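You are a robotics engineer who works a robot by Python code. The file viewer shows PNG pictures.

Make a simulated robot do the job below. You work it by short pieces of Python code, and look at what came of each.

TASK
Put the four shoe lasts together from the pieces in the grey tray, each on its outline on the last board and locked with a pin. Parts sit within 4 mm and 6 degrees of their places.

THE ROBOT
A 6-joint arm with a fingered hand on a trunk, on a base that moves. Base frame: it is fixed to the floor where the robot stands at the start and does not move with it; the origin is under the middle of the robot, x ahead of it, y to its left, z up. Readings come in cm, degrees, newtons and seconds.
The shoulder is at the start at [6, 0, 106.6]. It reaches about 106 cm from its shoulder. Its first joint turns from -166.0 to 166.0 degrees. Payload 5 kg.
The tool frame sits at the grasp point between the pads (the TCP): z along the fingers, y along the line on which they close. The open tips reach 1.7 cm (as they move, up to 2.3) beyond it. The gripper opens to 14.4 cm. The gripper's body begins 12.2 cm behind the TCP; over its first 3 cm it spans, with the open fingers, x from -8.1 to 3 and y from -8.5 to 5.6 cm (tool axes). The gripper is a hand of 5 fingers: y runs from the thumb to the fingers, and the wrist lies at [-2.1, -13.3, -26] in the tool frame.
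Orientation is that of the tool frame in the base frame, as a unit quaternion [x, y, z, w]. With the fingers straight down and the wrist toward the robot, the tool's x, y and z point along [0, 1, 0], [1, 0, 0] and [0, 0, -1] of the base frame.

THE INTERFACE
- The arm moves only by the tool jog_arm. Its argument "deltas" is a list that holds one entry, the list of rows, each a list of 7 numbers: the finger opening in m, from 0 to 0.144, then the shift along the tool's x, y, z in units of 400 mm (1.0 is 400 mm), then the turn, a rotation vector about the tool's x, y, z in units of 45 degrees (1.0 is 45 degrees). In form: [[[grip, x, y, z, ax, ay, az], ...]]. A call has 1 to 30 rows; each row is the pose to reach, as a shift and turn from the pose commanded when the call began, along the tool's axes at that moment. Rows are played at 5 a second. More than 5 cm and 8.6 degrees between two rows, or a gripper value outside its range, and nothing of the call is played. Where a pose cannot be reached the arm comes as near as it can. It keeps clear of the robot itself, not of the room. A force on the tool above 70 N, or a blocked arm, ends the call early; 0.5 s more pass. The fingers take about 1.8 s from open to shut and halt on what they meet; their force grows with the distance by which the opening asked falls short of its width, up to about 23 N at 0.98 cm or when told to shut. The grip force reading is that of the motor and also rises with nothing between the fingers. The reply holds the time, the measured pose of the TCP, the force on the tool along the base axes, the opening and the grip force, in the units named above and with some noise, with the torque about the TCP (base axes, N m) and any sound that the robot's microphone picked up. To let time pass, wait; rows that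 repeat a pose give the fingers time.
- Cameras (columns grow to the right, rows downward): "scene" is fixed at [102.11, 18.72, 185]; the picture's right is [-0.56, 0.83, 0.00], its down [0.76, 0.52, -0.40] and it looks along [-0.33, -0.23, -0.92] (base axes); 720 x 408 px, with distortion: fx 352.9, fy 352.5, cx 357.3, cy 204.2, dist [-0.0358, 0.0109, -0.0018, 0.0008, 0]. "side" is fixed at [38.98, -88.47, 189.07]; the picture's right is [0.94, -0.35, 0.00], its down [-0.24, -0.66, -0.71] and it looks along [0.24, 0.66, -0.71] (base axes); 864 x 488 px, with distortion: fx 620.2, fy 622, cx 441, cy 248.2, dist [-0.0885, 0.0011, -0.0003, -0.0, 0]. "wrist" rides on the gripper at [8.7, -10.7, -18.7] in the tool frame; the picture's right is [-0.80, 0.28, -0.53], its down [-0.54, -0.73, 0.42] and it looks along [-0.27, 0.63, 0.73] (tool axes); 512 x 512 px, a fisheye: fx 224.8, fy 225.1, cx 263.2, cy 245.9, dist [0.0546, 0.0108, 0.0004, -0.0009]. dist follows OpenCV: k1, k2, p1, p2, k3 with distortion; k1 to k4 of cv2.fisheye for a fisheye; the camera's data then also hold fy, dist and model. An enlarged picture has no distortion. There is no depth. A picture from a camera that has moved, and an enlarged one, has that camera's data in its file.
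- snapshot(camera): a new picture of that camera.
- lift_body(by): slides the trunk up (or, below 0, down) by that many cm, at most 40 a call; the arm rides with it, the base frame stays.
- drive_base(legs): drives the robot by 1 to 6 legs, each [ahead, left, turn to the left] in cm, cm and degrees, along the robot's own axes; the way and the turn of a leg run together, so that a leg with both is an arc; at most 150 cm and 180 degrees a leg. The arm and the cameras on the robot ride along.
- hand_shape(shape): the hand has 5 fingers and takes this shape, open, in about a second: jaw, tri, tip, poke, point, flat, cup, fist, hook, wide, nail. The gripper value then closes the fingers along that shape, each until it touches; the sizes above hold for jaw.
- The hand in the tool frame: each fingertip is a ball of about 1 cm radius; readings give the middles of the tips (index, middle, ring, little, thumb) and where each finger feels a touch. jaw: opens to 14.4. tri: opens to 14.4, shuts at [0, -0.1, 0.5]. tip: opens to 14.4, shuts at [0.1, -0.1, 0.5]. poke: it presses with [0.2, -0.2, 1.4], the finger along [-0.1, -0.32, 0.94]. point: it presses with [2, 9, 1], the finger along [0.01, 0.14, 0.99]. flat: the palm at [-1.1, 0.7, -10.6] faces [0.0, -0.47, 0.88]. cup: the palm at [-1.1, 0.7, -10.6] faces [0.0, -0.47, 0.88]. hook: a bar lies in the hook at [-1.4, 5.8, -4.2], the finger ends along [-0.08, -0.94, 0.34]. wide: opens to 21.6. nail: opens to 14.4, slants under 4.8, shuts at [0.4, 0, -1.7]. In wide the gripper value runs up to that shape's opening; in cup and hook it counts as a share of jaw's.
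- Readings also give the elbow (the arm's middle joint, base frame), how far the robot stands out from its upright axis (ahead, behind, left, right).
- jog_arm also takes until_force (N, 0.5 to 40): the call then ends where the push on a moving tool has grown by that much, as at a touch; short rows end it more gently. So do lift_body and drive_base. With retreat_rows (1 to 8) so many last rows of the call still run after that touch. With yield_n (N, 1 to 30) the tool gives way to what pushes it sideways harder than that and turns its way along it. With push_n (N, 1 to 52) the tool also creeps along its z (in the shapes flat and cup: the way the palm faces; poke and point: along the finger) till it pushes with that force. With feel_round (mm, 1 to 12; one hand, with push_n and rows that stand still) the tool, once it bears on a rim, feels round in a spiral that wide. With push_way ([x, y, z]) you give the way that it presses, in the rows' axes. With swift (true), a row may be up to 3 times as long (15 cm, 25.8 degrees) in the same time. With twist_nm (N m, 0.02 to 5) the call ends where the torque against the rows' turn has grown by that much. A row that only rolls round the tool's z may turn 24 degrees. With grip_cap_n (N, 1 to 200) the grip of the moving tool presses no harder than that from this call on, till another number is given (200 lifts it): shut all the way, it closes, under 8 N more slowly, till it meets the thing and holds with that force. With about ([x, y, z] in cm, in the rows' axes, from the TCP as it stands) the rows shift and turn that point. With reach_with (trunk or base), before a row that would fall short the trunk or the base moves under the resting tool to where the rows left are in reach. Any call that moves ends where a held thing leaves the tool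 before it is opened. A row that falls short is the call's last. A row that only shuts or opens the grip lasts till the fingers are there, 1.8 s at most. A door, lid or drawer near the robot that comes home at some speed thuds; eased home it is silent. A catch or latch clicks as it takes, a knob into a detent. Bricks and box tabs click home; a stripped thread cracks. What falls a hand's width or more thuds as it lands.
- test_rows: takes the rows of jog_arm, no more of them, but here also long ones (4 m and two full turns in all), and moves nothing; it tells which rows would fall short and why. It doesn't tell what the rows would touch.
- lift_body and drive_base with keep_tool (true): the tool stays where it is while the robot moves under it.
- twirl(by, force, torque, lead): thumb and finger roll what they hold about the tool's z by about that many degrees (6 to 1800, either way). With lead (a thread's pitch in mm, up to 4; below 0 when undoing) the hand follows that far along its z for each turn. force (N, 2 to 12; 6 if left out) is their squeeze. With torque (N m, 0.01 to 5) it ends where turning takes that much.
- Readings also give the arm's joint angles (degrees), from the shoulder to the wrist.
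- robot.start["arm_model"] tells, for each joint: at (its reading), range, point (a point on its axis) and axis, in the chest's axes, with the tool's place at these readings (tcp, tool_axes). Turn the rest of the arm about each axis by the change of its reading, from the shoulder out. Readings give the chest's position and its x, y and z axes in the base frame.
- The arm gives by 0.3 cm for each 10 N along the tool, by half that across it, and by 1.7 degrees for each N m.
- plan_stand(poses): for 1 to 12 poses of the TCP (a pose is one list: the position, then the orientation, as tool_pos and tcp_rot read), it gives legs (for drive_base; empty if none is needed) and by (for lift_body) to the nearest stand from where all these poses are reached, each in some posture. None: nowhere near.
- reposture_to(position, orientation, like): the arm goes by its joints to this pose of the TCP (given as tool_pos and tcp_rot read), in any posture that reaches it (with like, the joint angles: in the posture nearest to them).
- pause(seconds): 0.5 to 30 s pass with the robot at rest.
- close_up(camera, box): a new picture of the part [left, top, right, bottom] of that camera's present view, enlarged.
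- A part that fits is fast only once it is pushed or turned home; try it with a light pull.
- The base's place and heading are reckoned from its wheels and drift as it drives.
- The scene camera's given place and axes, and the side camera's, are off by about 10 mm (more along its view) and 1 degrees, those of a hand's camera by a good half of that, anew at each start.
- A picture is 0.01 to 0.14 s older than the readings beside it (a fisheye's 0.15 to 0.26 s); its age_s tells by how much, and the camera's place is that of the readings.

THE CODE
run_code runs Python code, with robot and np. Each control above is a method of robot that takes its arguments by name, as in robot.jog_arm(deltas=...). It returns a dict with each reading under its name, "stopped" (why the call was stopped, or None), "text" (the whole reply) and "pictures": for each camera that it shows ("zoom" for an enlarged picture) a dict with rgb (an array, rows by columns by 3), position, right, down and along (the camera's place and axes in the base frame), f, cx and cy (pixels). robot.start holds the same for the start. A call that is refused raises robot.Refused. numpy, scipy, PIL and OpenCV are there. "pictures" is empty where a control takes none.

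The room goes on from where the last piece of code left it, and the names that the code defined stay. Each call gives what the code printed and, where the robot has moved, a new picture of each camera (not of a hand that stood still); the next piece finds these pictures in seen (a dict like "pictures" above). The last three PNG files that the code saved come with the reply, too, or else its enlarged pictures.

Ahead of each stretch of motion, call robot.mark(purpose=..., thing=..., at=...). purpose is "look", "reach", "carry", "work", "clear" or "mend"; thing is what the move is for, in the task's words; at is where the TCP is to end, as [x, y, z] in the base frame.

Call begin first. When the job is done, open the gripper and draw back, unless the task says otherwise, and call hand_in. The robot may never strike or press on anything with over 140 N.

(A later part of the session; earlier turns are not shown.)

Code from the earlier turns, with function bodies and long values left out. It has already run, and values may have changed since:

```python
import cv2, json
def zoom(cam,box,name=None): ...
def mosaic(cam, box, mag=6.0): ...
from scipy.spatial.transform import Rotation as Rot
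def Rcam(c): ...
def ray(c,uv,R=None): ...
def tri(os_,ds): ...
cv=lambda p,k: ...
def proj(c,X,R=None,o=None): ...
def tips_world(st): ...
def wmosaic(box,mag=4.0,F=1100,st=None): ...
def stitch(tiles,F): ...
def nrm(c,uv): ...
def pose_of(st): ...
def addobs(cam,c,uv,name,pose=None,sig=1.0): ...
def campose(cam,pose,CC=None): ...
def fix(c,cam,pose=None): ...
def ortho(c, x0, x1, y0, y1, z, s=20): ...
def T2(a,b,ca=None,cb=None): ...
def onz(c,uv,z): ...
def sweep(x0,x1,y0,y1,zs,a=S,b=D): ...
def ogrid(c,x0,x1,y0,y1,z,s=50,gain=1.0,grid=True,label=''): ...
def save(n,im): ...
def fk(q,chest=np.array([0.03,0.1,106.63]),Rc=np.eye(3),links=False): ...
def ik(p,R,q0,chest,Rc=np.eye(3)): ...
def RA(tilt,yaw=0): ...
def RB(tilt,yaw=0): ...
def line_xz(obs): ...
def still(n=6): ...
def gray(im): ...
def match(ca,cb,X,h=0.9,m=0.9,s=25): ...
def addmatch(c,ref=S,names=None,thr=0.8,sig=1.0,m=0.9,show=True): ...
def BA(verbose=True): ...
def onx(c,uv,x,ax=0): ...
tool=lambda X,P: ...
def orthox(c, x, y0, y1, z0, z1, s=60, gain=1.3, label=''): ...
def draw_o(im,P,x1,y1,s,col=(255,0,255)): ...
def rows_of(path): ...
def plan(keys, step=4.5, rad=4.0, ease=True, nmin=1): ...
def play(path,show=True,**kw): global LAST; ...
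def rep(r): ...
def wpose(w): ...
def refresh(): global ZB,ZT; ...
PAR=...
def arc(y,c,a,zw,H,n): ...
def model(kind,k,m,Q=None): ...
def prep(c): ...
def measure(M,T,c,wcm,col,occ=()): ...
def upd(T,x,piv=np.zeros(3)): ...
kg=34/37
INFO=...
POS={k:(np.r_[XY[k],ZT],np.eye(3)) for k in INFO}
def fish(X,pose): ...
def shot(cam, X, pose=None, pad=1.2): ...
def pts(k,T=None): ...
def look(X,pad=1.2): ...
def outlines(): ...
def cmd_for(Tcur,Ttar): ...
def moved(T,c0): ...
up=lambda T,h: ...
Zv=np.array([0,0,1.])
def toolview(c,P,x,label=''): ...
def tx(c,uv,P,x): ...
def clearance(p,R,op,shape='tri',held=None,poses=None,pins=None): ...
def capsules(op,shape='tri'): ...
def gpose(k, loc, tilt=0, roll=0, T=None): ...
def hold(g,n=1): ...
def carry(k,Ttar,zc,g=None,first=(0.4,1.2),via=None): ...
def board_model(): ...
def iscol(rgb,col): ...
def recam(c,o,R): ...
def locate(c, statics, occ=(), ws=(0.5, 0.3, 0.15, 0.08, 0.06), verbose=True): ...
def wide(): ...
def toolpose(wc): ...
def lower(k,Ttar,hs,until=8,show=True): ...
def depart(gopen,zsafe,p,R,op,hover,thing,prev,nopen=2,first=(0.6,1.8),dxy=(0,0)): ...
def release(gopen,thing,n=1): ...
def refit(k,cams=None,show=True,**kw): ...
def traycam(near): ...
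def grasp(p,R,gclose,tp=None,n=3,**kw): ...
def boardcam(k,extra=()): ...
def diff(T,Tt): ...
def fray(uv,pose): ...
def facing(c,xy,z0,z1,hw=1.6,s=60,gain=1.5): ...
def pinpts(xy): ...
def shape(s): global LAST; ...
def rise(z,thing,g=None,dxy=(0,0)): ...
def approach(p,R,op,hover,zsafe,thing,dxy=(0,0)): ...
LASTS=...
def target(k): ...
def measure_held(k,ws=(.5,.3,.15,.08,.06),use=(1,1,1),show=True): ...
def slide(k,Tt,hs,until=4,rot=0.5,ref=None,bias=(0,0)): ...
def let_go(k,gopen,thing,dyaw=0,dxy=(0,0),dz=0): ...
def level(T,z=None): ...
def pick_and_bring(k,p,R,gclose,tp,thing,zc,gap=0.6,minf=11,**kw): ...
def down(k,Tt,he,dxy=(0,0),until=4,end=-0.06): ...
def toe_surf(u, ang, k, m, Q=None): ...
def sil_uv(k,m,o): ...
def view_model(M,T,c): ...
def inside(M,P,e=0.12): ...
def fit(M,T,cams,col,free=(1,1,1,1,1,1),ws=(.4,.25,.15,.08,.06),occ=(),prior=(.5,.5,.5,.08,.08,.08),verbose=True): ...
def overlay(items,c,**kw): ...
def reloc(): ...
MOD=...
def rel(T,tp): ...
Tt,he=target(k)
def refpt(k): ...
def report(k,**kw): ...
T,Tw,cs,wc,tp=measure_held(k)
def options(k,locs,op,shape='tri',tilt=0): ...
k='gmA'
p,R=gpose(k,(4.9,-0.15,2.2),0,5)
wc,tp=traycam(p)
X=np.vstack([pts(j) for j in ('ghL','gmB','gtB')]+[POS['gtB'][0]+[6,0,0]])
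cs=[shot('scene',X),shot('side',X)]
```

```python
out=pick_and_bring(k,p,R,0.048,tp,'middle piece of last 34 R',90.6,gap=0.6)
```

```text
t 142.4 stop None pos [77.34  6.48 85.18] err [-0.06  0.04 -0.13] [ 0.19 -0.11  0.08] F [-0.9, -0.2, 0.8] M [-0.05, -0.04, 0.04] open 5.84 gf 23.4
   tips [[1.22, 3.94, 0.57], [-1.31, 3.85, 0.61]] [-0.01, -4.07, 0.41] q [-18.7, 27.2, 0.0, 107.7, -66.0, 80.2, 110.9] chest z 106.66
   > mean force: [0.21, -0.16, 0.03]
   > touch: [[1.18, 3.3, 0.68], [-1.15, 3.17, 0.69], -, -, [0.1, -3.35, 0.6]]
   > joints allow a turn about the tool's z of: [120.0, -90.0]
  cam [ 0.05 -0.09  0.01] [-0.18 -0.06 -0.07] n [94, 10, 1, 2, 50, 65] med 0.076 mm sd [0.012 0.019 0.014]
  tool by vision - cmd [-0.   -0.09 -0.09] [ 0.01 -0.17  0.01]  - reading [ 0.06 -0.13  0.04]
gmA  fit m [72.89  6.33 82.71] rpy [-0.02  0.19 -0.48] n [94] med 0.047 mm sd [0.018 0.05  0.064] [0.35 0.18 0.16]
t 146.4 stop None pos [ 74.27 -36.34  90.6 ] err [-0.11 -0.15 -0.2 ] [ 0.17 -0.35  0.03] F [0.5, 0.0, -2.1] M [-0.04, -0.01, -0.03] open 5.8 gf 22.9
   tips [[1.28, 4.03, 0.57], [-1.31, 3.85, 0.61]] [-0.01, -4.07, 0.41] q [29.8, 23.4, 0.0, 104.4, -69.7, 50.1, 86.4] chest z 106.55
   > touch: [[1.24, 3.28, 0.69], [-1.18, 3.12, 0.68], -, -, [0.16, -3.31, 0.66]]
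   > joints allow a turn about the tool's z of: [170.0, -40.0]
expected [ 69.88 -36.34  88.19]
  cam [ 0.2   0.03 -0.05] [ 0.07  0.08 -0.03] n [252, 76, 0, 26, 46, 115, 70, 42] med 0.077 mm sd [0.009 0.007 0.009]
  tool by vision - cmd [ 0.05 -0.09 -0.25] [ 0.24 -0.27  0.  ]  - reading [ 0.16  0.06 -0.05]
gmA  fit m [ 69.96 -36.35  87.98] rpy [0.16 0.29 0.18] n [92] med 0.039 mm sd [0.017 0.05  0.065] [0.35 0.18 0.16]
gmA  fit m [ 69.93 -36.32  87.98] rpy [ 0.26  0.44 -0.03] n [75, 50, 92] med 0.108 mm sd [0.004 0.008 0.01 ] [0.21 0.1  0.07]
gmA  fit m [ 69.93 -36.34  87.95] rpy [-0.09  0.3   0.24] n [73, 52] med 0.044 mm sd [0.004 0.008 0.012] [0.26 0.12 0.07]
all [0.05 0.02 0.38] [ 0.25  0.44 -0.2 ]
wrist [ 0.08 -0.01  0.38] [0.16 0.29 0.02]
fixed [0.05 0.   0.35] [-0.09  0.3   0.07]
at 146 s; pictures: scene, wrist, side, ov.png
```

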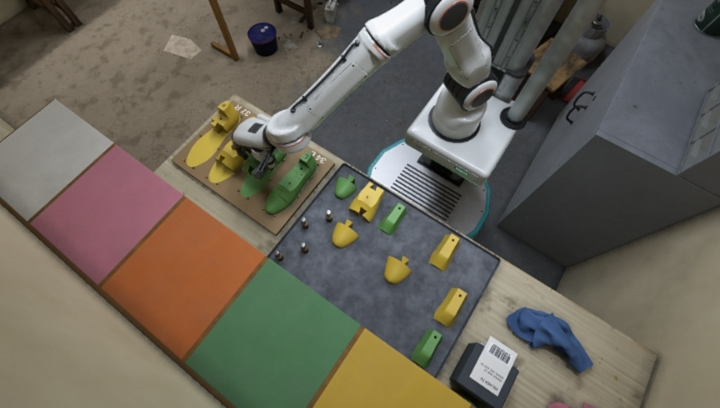

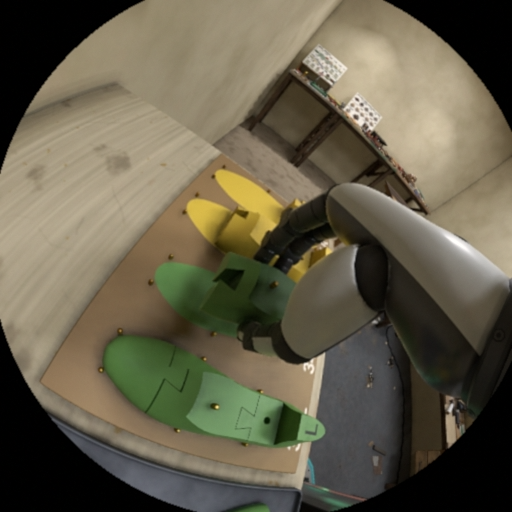

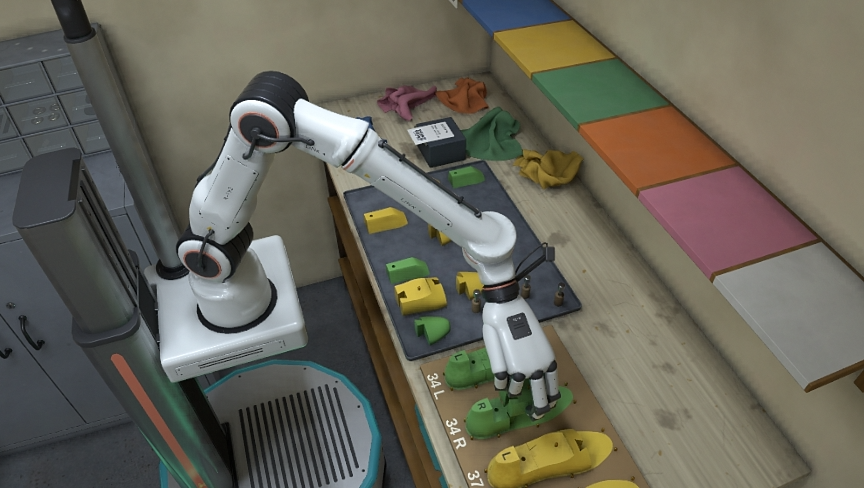

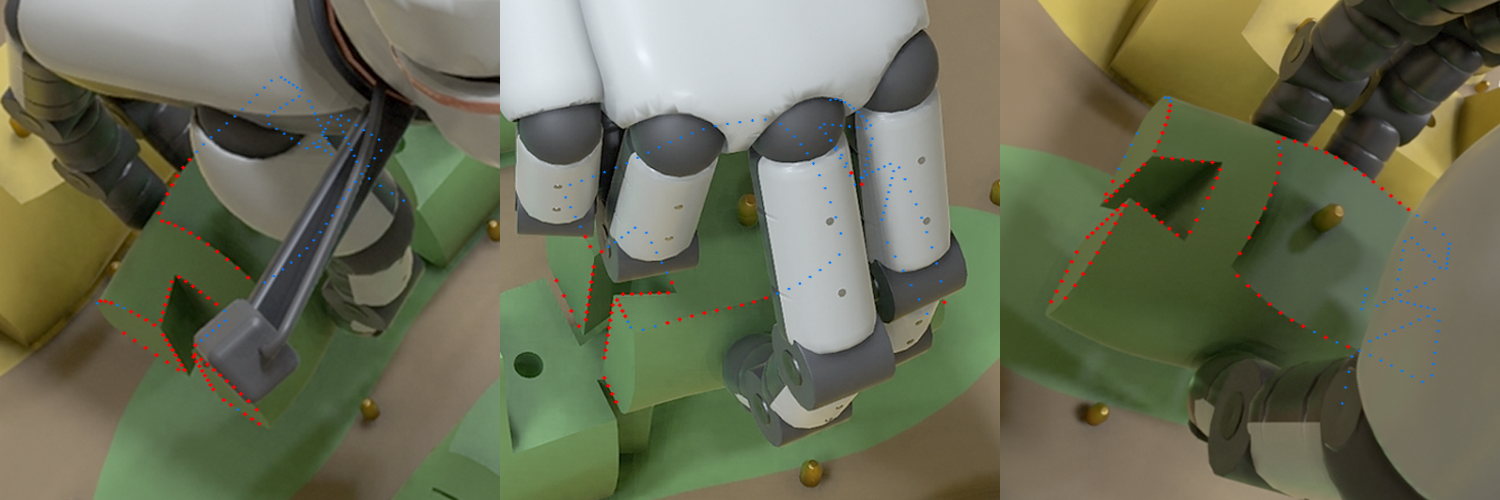

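```python
def offs(k,T):
    Tt,he=target(k); f=refpt(k); return (T[0]+T[1]@f)-(Tt[0]+Tt[1]@f+he*Zv)
def blend(Ts,ws):
    ws=np.array(ws,float)/sum(ws); return (sum(w*T[0] for T,w in zip(Ts,ws)),Rot.from_matrix([T[1] for T in Ts]).mean(ws).as_matrix())
def align(k,out,ws=(1,0.3,1),tries=4,gap=0.1):
    Tt,he=target(k)
    for i in range(tries+1):
        POS[k]=blend(out,ws); d=offs(k,POS[k]); print(' -> offset',d.round(3))
        if -0.025<d[0]<0.045 and abs(d[1])<0.032 and d[2]<gap+0.13: return True,d
        if i==tries: return False,d
        h=min(max(d[2],gap*0.7),gap); r=slide(k,Tt,[he+max((d[2]+h)/2,h),he+h,he+h],until=None,rot=0.5 if i==0 else 0.25,ref=refpt(k),bias=(0.01,0))
        if r['force'][2]>1.2: print('touch?'); 
        out=report(k,ws=(.25,.15,.1,.06))
ok,d=align(k,out)
if ok:
    Tt,he=target(k); r=down(k,Tt,he,-0.6*(d[:2]-[0.01,0]))
    T,Tw,cs,wc,tp=measure_held(k); print('all',diff(T,Tt),diff(Tw,Tt))
```

```text
-> offset [0.05  0.007 0.367]
t 147.3 stop None pos [ 74.28 -36.25  90.16] err [-0.05 -0.06 -0.39] [ 0.33 -0.17  0.  ] F [-0.9, 0.0, -1.9] M [0.01, 0.03, 0.01] open 5.8 gf 23.0
   tips [[1.28, 4.03, 0.57], [-1.31, 3.85, 0.61]] [-0.01, -4.07, 0.41] q [29.9, 23.6, 0.0, 104.5, -69.9, 49.9, 86.7] chest z 106.55
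   > touch: [[1.17, 3.27, 0.74], [-1.2, 3.11, 0.72], -, -, [0.1, -3.35, 0.63]]
   > joints allow a turn about the tool's z of: [170.0, -40.0]
  cam [0.12 0.04 0.22] [-0.05  0.08 -0.04] n [247, 76, 0, 26, 44, 115, 73, 43] med 0.078 mm sd [0.009 0.007 0.009]
  tool by vision - cmd [ 0.03 -0.02 -0.14] [ 0.28 -0.09 -0.04]  - reading [0.09 0.03 0.24]
gmA  fit m [ 69.89 -36.29  87.83] rpy [0.11 0.29 0.16] n [93] med 0.035 mm sd [0.017 0.05  0.065] [0.35 0.18 0.16]
gmA  fit m [ 69.88 -36.31  87.79] rpy [0.09 0.24 0.21] n [75, 51, 93] med 0.062 mm sd [0.004 0.007 0.009] [0.19 0.09 0.06]
gmA  fit m [ 69.88 -36.31  87.76] rpy [-0.04  0.19  0.35] n [76, 51] med 0.054 mm sd [0.005 0.009 0.013] [0.29 0.13 0.07]
all [-0.    0.03  0.19] [0.09 0.24 0.04]
wrist [0.01 0.06 0.23] [ 0.11  0.29 -0.01]
fixed [-0.    0.03  0.17] [-0.04  0.19  0.18]
 -> offset [-0.002  0.034  0.189]
t 148.0 stop None pos [ 74.15 -36.2   90.12] err [-0.19  0.03 -0.34] [ 0.34 -0.12  0.03] F [0.8, 0.2, -1.7] M [0.01, 0.01, 0.01] open 5.8 gf 23.4
   tips [[1.28, 4.03, 0.57], [-1.31, 3.85, 0.61]] [-0.01, -4.07, 0.41] q [29.9, 23.7, 0.0, 104.6, -69.9, 49.8, 86.8] chest z 106.55
   > touch: [[1.21, 3.3, 0.71], [-1.23, 3.14, 0.7], -, -, [0.04, -3.3, 0.59]]
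   > joints allow a turn about the tool's z of: [170.0, -40.0]
  cam [ 0.25 -0.    0.14] [-0.05  0.09 -0.03] n [245, 76, 0, 26, 45, 115, 72, 43] med 0.081 mm sd [0.009 0.007 0.009]
  tool by vision - cmd [ 0.03  0.01 -0.18] [ 0.29 -0.03 -0.  ]  - reading [ 0.22 -0.01  0.16]
gmA  fit m [ 69.89 -36.27  87.72] rpy [0.15 0.3  0.15] n [94] med 0.035 mm sd [0.017 0.051 0.065] [0.35 0.18 0.16]
gmA  fit m [ 69.87 -36.32  87.66] rpy [0.07 0.26 0.2 ] n [75, 49, 94] med 0.072 mm sd [0.004 0.007 0.009] [0.18 0.09 0.06]
gmA  fit m [ 69.87 -36.32  87.65] rpy [0.07 0.21 0.33] n [75, 50] med 0.048 mm sd [0.005 0.009 0.013] [0.28 0.12 0.07]
all [-0.01  0.02  0.06] [0.07 0.26 0.03]
wrist [0.01 0.07 0.12] [ 0.15  0.3  -0.01]
fixed [-0.01  0.03  0.06] [0.07 0.22 0.17]
 -> offset [-0.005  0.031  0.068]
t 150.8 stop None pos [ 74.32 -36.35  86.09] err [-0.03 -0.1  -0.21] [ 0.34 -0.23  0.03] F [-1.2, -0.9, 0.0] M [0.01, -0.01, -0.03] open 5.8 gf 22.6
   tips [[1.23, 3.99, 0.43], [-1.28, 3.84, 0.53]] [-0.01, -4.07, 0.41] q [30.0, 27.6, 0.0, 105.3, -73.6, 46.9, 93.7] chest z 106.56
   > touch: [[1.2, 3.3, 0.78], [-1.11, 3.09, 0.72], -, -, [0.09, -3.39, 0.53]]
   > joints allow a turn about the tool's z of: [170.0, -40.0]
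  cam [0.18 0.03 0.13] [-0.01  0.18 -0.06] n [235, 76, 0, 36, 54, 107, 90, 40] med 0.084 mm sd [0.008 0.006 0.008]
  tool by vision - cmd [ 0.08 -0.07 -0.05] [ 0.33 -0.06 -0.03]  - reading [0.11 0.03 0.16]
gmA  fit m [ 69.95 -36.38  83.69] rpy [-0.11  0.5   0.41] n [92] med 0.042 mm sd [0.019 0.055 0.071] [0.38 0.19 0.15]
gmA  fit m [ 69.95 -36.39  83.65] rpy [0.02 0.47 0.4 ] n [70, 26, 92] med 0.097 mm sd [0.005 0.01  0.012] [0.23 0.11 0.1 ]
all (array([ 0.07, -0.05,  0.09]), array([0.01, 0.47, 0.24])) (array([ 0.07, -0.04,  0.13]), array([-0.11,  0.5 ,  0.24]))
at 151 s; pictures: scene, wrist, side, ov.png
```

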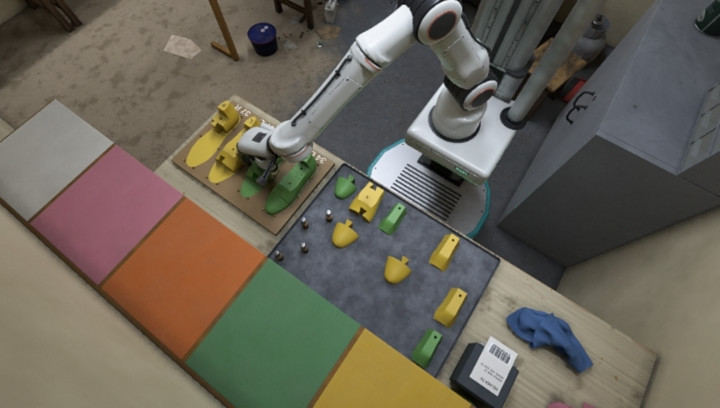

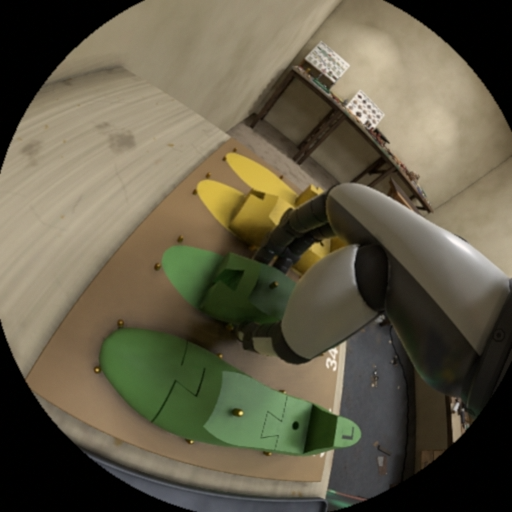

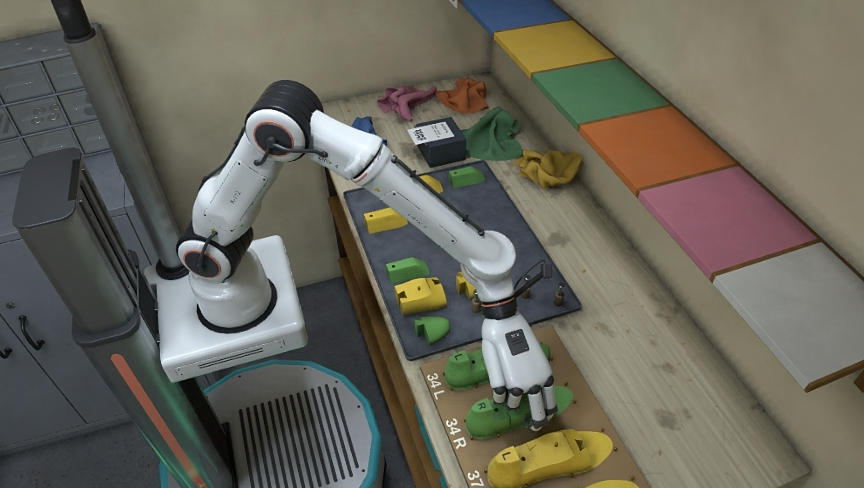

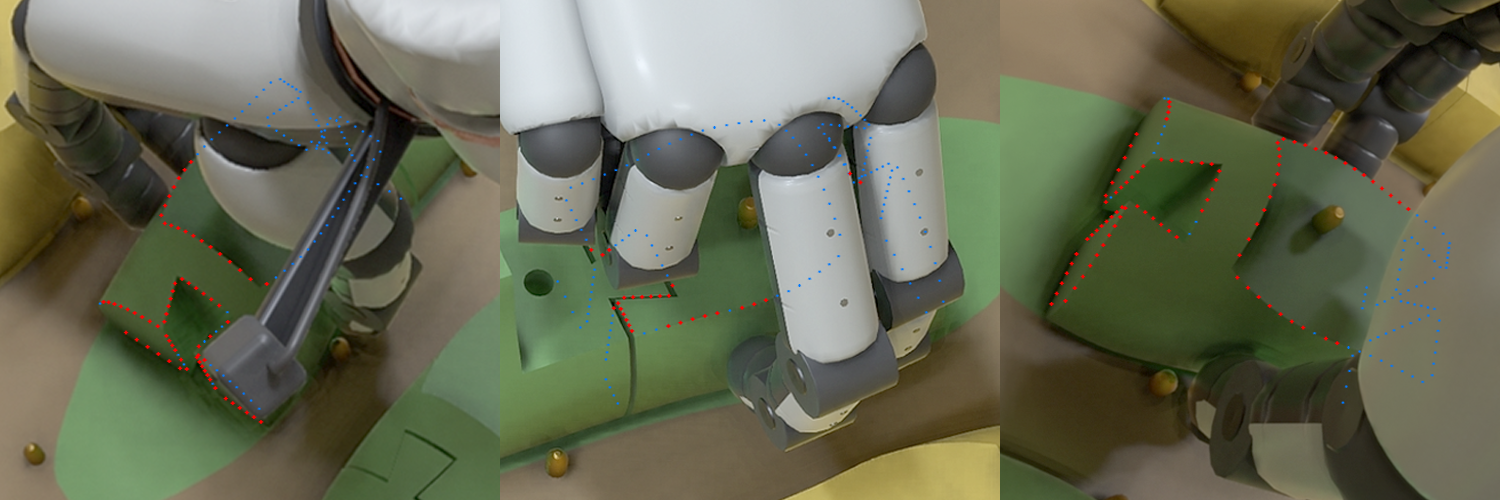

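```python
POS[k]=T
let_go(k,0.070,'middle piece of last 34 R',dyaw=-0.5,dxy=(-0.07,0.03),dz=-0.08)
POS[k]=level(POS[k],83.56)
def target(k):
    n=[a for a in LASTS if k in LASTS[a]][0]; h,m_,t,c=LASTS[n]; kk=INFO[k][1]
    if k==m_: T=POS[h]; return (T[0]+T[1]@[PAR['xf']*kk+0.05,0,0],T[1]),PAR['hs']*kk
    if k==t: T=POS[m_]; return (T[0]+T[1]@[PAR['Lm']*kk+0.05,0,0],T[1]),(PAR['fH']*kk+PAR['sH']*1.6)
    if k==c:
        T=POS[m_]; a=T[0]+T[1]@[-PAR['xf']*kk-0.05,0,0]; o=(a+POS[h][0])/2
        return (np.r_[o[:2],T[0][2]+PAR['hs']*kk],T[1]),(PAR['ht']-PAR['hs'])*kk
options('gcA',[((3.0,0,z),ro) for z in (2.3,2.5) for ro in (0,4)],3.9)
```

```text
(3.0, 0, 2.3) 0 tray {'ymA': (-0.03, 'middle')} board {}
(3.0, 0, 2.3) 4 tray {'ymA': (0.28, 'middle')} board {}
(3.0, 0, 2.5) 0 tray {'ymA': (0.07, 'middle')} board {}
(3.0, 0, 2.5) 4 tray {'ymA': (0.36, 'middle')} board {}
at 153 s; pictures: scene, wrist, side
```

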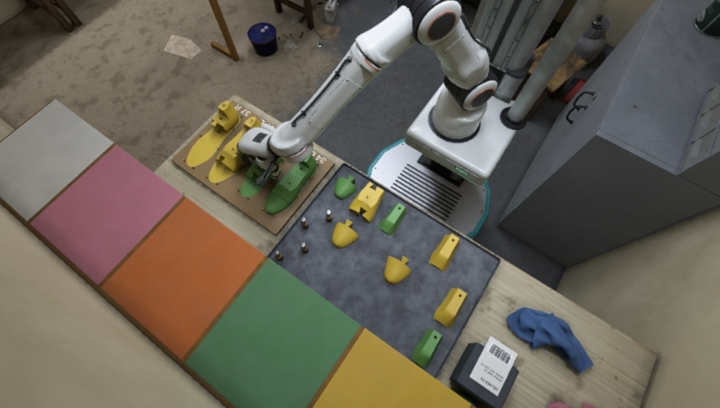

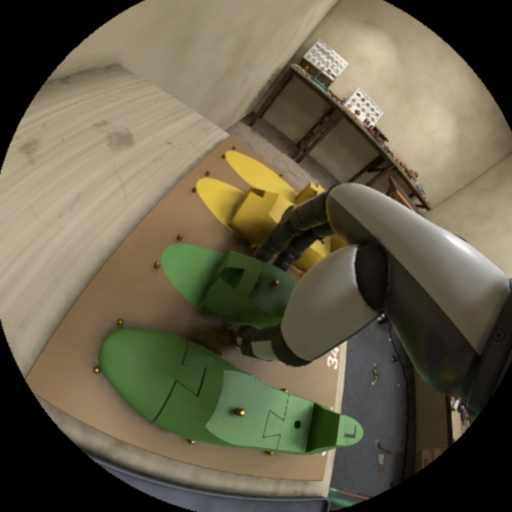

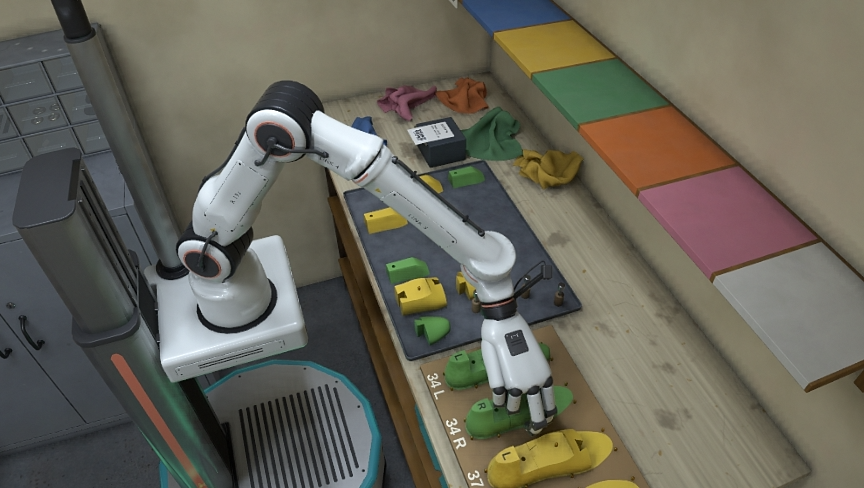

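```python
k='gcA'; p,R=gpose(k,(3.0,0,2.35),0,3); print(clearance(p,R,3.5,'tri',k))
r=depart(0.070,92.3,p,R,0.035,2.5,'cap piece of last 34 L','middle piece of last 34 R',nopen=0)
for j in ('ghR','gmA'): POS[j],cs=refit(j,free=(1,1,1,0,0,1))
print(diff(POS['gmA'],target('gmA')[0]))
wc,tp=traycam(p)
save('ov',np.hstack([overlay([(MOD['gmA'],POS['gmA'],'g'),(MOD['ghR'],POS['ghR'],'g')],c,size=500,pad=60) for c in cs]+[overlay([(MOD[k],POS[k],k[0])],wc,size=500,pad=100)]))
```

```text
{'ymA': (0.34, 'middle')}
t 156.8 stop None pos [64.11  6.58 87.78] err [-0.12 -0.08 -0.18] [ 0.36 -0.12  0.02] F [0.0, -1.0, 0.3] M [0.03, 0.01, 0.01] open 3.55 gf 0.0
   tips [[1.15, 2.78, 0.57], [-1.18, 2.8, 0.61]] [0.01, -2.92, 0.37] q [-23.7, 7.8, 0.0, 130.1, -61.9, 78.5, 115.9] chest z 106.56
   > joints allow a turn about the tool's z of: [120.0, -40.0]
ghR  fit h [ 68.27 -36.38  83.55] rpy [ 0.    0.   -0.08] n [83, 82] med 0.063 mm sd [0.004 0.005 0.006] [0.   0.   0.11]
gmA  fit m [ 69.97 -36.36  83.56] rpy [0.  0.  0.1] n [141, 117] med 0.083 mm sd [0.003 0.003 0.005] [0.   0.   0.05]
(array([0.08, 0.02, 0.  ]), array([0.  , 0.  , 0.19]))
  cam [0.17 0.08 0.08] [-0.13  0.02 -0.09] n [86, 15, 49, 47, 58, 73] med 0.081 mm sd [0.02  0.011 0.009]
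  tool by vision - cmd [ 0.03 -0.03 -0.07] [ 0.23 -0.1  -0.07]  - reading [0.15 0.05 0.11]
at 157 s; pictures: scene, wrist, side, ov.png
```

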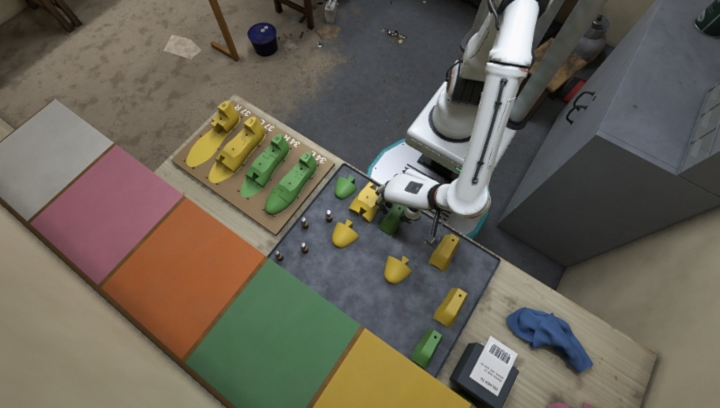

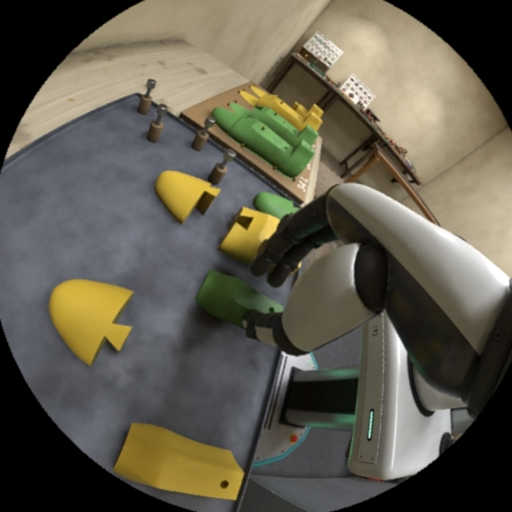

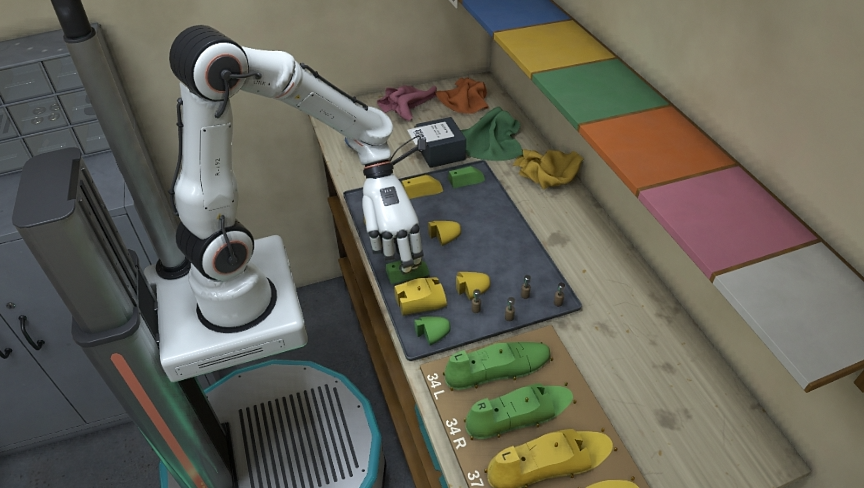

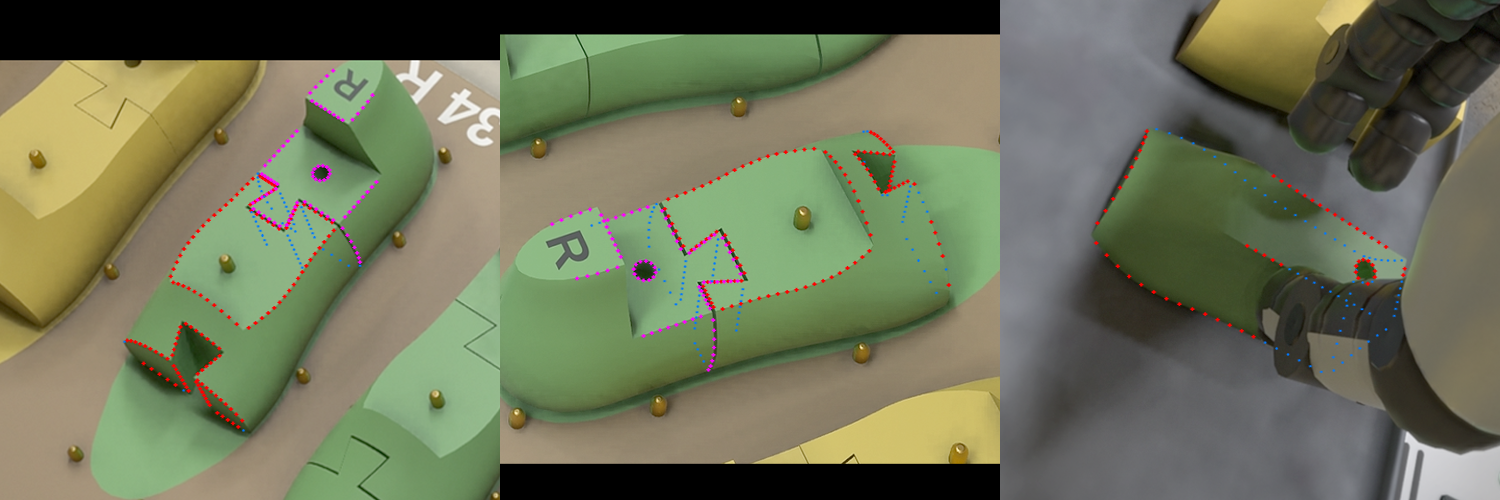

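```python
r=grasp(p,R,0.011,tp)
wc,tp=traycam(p); Tw,_=refit(k,[wc]); POS[k]=Tw; Tf,cs=refit(k)
save('ov',np.hstack([overlay([(MOD[k],T,k[0])],c,size=500,pad=40) for c,T in zip(cs+[wc],(Tf,Tf,Tw))]))
```

```text
t 159.1 stop None pos [64.08  6.6  85.59] err [-0.15 -0.06  0.13] [ 0.25 -0.12  0.02] F [0.0, -0.5, 0.7] M [0.0, 0.0, 0.0] open 2.8 gf 23.2
   tips [[1.14, 2.36, 0.59], [-1.34, 2.29, 0.52]] [-0.01, -2.54, 0.39] q [-23.8, 10.9, 0.0, 130.7, -61.8, 75.0, 119.9] chest z 106.55
   > mean force: [0.12, -0.1, 0.48]
   > touch: [[1.22, 1.63, 0.81], [-1.21, 1.6, 0.72], -, -, [-0.01, -1.65, 0.63]]
   > joints allow a turn about the tool's z of: [120.0, -40.0]
  cam [ 0.22 -0.04 -0.14] [-0.05 -0.01 -0.08] n [89, 22, 48, 54, 51, 52] med 0.071 mm sd [0.018 0.011 0.009]
  tool by vision - cmd [ 0.06 -0.11 -0.  ] [ 0.2  -0.14 -0.06]  - reading [ 0.21 -0.05 -0.13]
gcA  fit c [61.46  6.61 82.61] rpy [0.12 0.08 0.06] n [52] med 0.056 mm sd [0.014 0.024 0.037] [0.37 0.97 0.5 ]
gcA  fit c [61.49  6.62 82.65] rpy [-0.24  0.03  0.19] n [65, 76] med 0.087 mm sd [0.005 0.006 0.008] [0.26 0.14 0.14]
at 159 s; pictures: scene, wrist, side, ov.png
```

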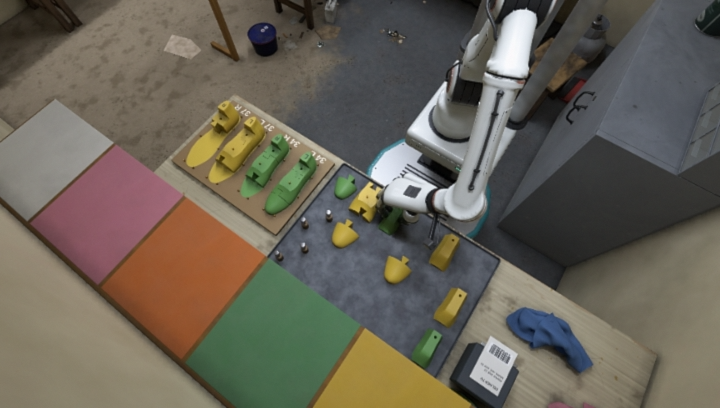

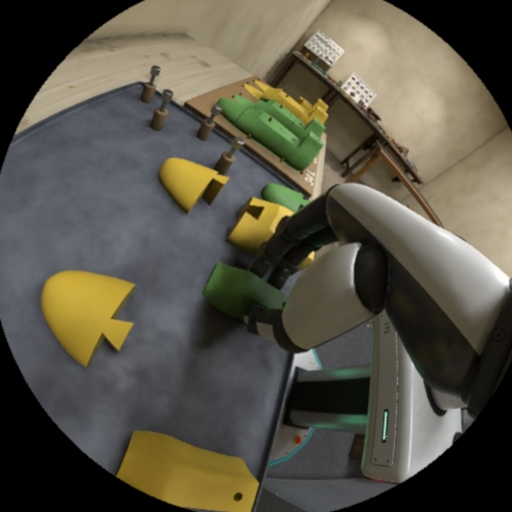

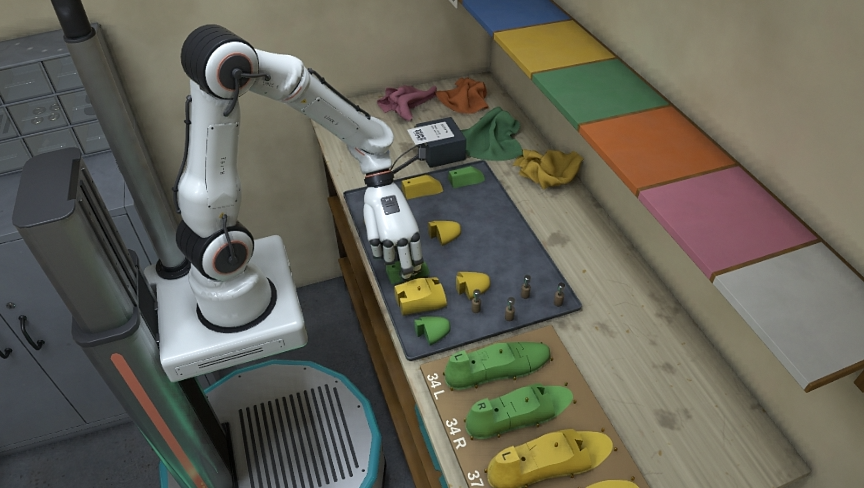

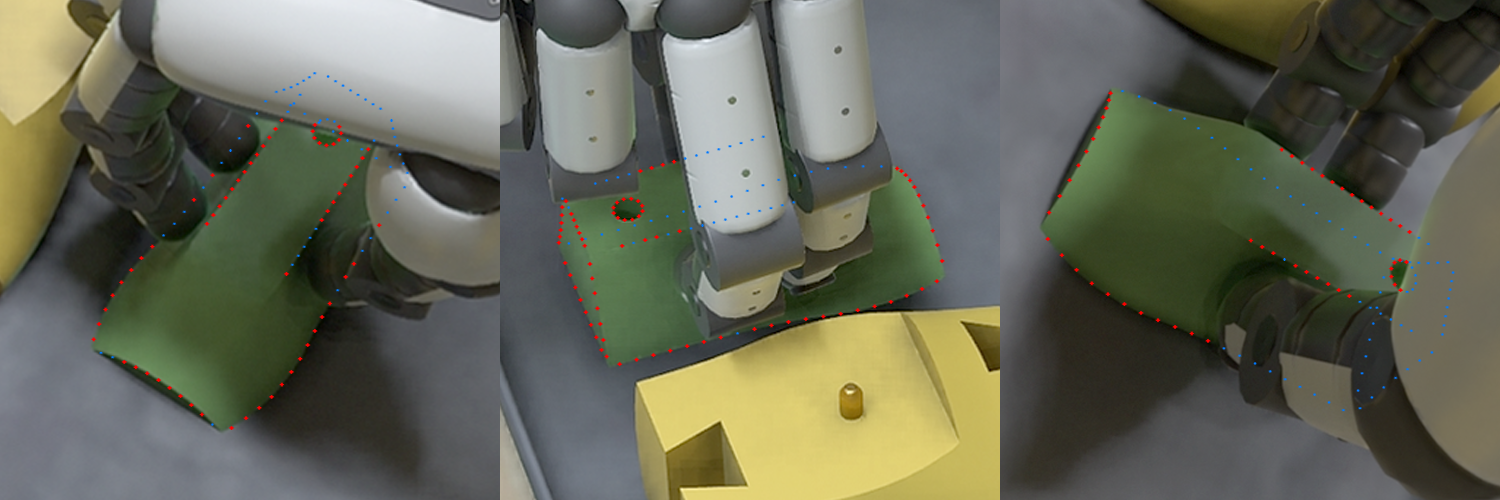

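```python
def target(k):
    n=[a for a in LASTS if k in LASTS[a]][0]; h,m_,t,c=LASTS[n]; kk=INFO[k][1]
    if k==m_: T=POS[h]; return (T[0]+T[1]@[PAR['xf']*kk+0.05,0,0],T[1]),PAR['hs']*kk
    if k==t: T=POS[m_]; return (T[0]+T[1]@[PAR['Lm']*kk+0.05,0,0],T[1]),(PAR['fH']*kk+PAR['sH']*1.6)
    if k==c:
        T=POS[m_]; a=T[0]+T[1]@[-PAR['xf']*kk-0.05,0,0]; o=0.75*a+0.25*POS[h][0]
        return (np.r_[o[:2],T[0][2]+PAR['hs']*kk],T[1]),1.1*kk
def refpt(k):
    kind,kk,m=INFO[k]; return np.array({'m':(0.8,0.5*m,0),'t':(-1.1,-(0.405*kk+0.595)*m,0),'c':(6.2*kk,0,0),'h':(0,0,0)}[kind])
POS[k]=blend([Tw,Tf],[1,2]); POS['gmB']=level(POS['gmB'],83.555)
Tt,he=target(k); print(Tt[0], 'end gaps',(PAR['cr']-PAR['xw'])*kg,(PAR['xf']+PAR['xm']-PAR['cf'])*kg+.05)
robot.mark(purpose='carry',thing='cap piece of last 34 L',at=cmd_for(POS[k],Tt)[0].tolist())
r=carry(k,(Tt[0]+[0.3,0,he+0.7],Tt[1]),91.6)
out=report(k)
```

```text
[ 68.2662535  -25.04343314  87.58711995] end gaps 0.051870961506681856 0.06059022196496208
t 162.5 stop None pos [ 71.15 -25.14  92.13] err [-0.16 -0.13  0.01] [ 0.24 -0.07  0.06] F [-0.2, -0.1, -0.9] M [-0.01, 0.01, -0.01] open 2.75 gf 22.9
   tips [[1.14, 2.35, 0.47], [-1.34, 2.29, 0.52]] [0.03, -2.44, 0.43] q [20.4, 12.3, 0.0, 116.8, -67.9, 57.0, 90.0] chest z 106.62
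   > touch: [[1.25, 1.61, 0.85], [-1.24, 1.56, 0.76], -, -, [-0.04, -1.7, 0.64]]
   > joints allow a turn about the tool's z of: [160.0, -40.0]
expected [ 68.57 -25.04  89.3 ]
  cam [ 0.19  0.06 -0.09] [-0.1   0.04 -0.12] n [213, 8, 14, 74, 98, 50, 98, 106, 34] med 0.111 mm sd [0.012 0.006 0.013]
  tool by vision - cmd [-0.01 -0.09 -0.05] [ 0.14 -0.03 -0.05]  - reading [ 0.15  0.04 -0.06]
gcA  fit c [ 68.63 -24.85  89.46] rpy [ 0.12  1.16 -0.89] n [52] med 0.134 mm sd [0.025 0.041 0.064] [0.53 1.28 0.78]
gcA  fit c [ 68.59 -24.91  89.33] rpy [ 0.58  1.04 -0.66] n [27, 41, 52] med 0.222 mm sd [0.013 0.011 0.015] [0.4  0.27 0.19]
gcA  fit c [ 68.63 -24.87  89.17] rpy [ 1.32 -0.38 -0.99] n [26, 51] med 0.249 mm sd [0.013 0.011 0.017] [0.46 0.27 0.18]
all [0.33 0.05 0.62] [ 0.59  1.04 -0.77]
wrist [0.36 0.1  0.75] [ 0.13  1.16 -0.99]
fixed [0.36 0.07 0.61] [ 1.31 -0.39 -1.09]
at 163 s; pictures: scene, wrist, side, ov.png
```

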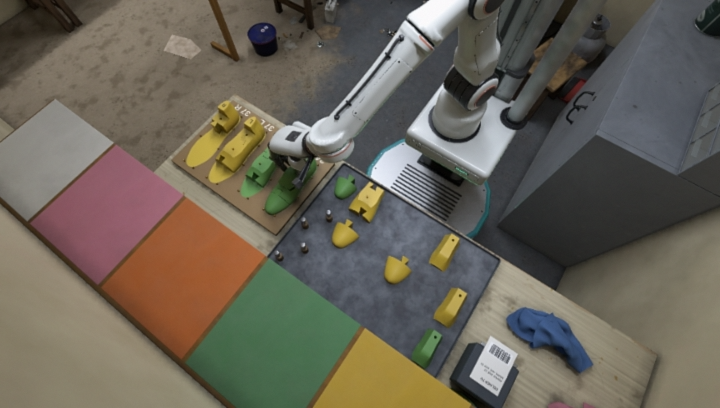

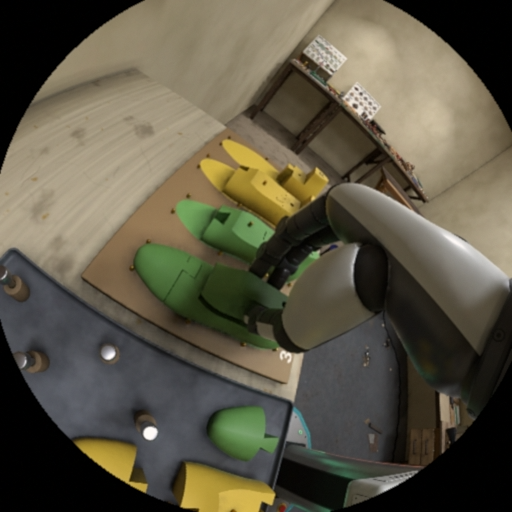

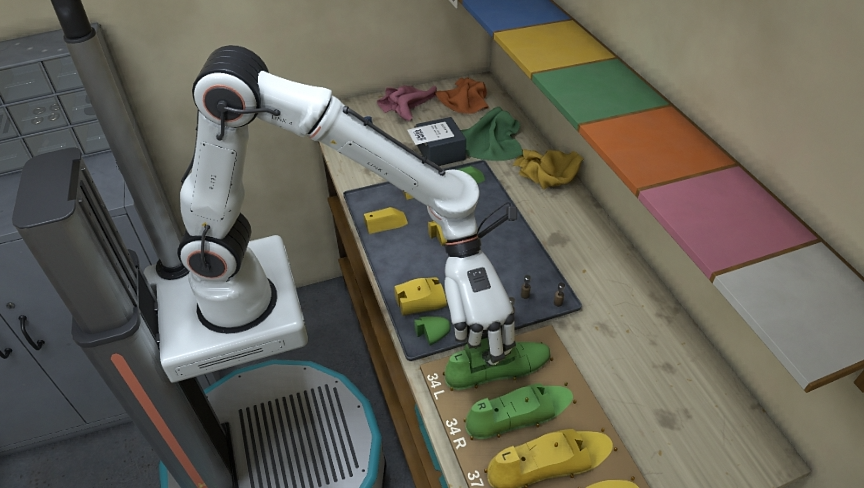

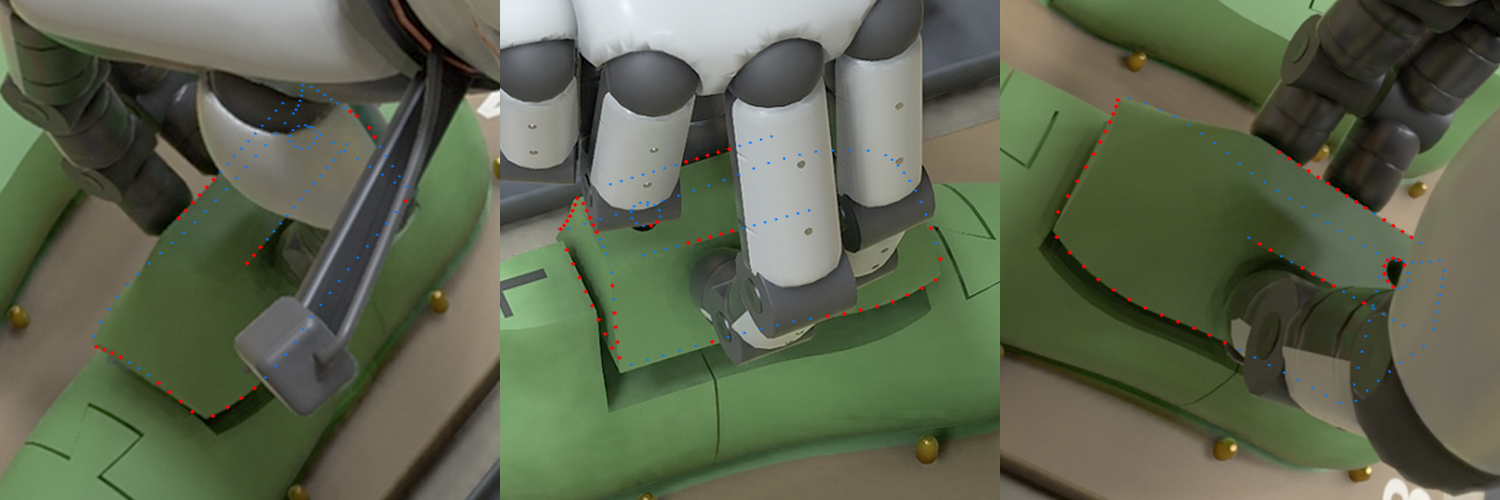

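```python
relc=rel(Tw,tp); relT=rel(blend([Tw,Tf],[1,2]),tp)
wc,tpb=boardcam(k); cs=[shot('scene',pts(k)),shot('side',pts(k))]
Tp=(tpb[0]+tpb[1]@relT[0],tpb[1]@relT[1]); print('rigid',Tp[0].round(2),Rot.from_matrix(Tp[1]).as_euler('xyz',degrees=True).round(2))
for dz in (0,-0.15,-0.3):
    POS[k]=up(Tp,dz); T1,_=refit(k,cs+[wc],ws=(.15,.1,.06),prior=(.2,.2,.2,.02,.02,.02))
def enh(c):
    d=dict(c); d.pop('F',None); g=c['rgb'].astype(np.float32); b=cv2.GaussianBlur(g,(0,0),25); d['rgb']=np.clip(g*0.9+ (g-b)*2.0+10,0,255).astype(np.uint8); return d
save('ov',np.hstack([overlay([(MOD[k],T1,k[0])],enh(c),size=900,pad=30) for c in (cs[1],wc)]))
```

```text
cam [ 0.19  0.05 -0.09] [-0.11  0.04 -0.12] n [212, 8, 13, 75, 98, 50, 98, 106, 34] med 0.115 mm sd [0.012 0.006 0.013]
  tool by vision - cmd [-0.01 -0.09 -0.05] [ 0.14 -0.03 -0.05]  - reading [ 0.15  0.04 -0.06]
rigid [ 68.49 -25.03  89.25] [-0.06  0.11  0.11]
gcA  fit c [ 68.49 -25.01  89.25] rpy [0.24 0.79 0.2 ] n [27, 52, 54] med 0.094 mm sd [0.008 0.005 0.007] [0.23 0.16 0.11]
gcA  fit c [ 68.49 -25.01  89.25] rpy [0.24 0.81 0.2 ] n [27, 53, 54] med 0.098 mm sd [0.008 0.006 0.007] [0.23 0.16 0.11]
gcA  fit c [ 68.49 -25.01  89.25] rpy [0.21 0.83 0.2 ] n [28, 54, 54] med 0.1 mm sd [0.008 0.006 0.007] [0.22 0.16 0.11]
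at 163 s; pictures: ov.png
```

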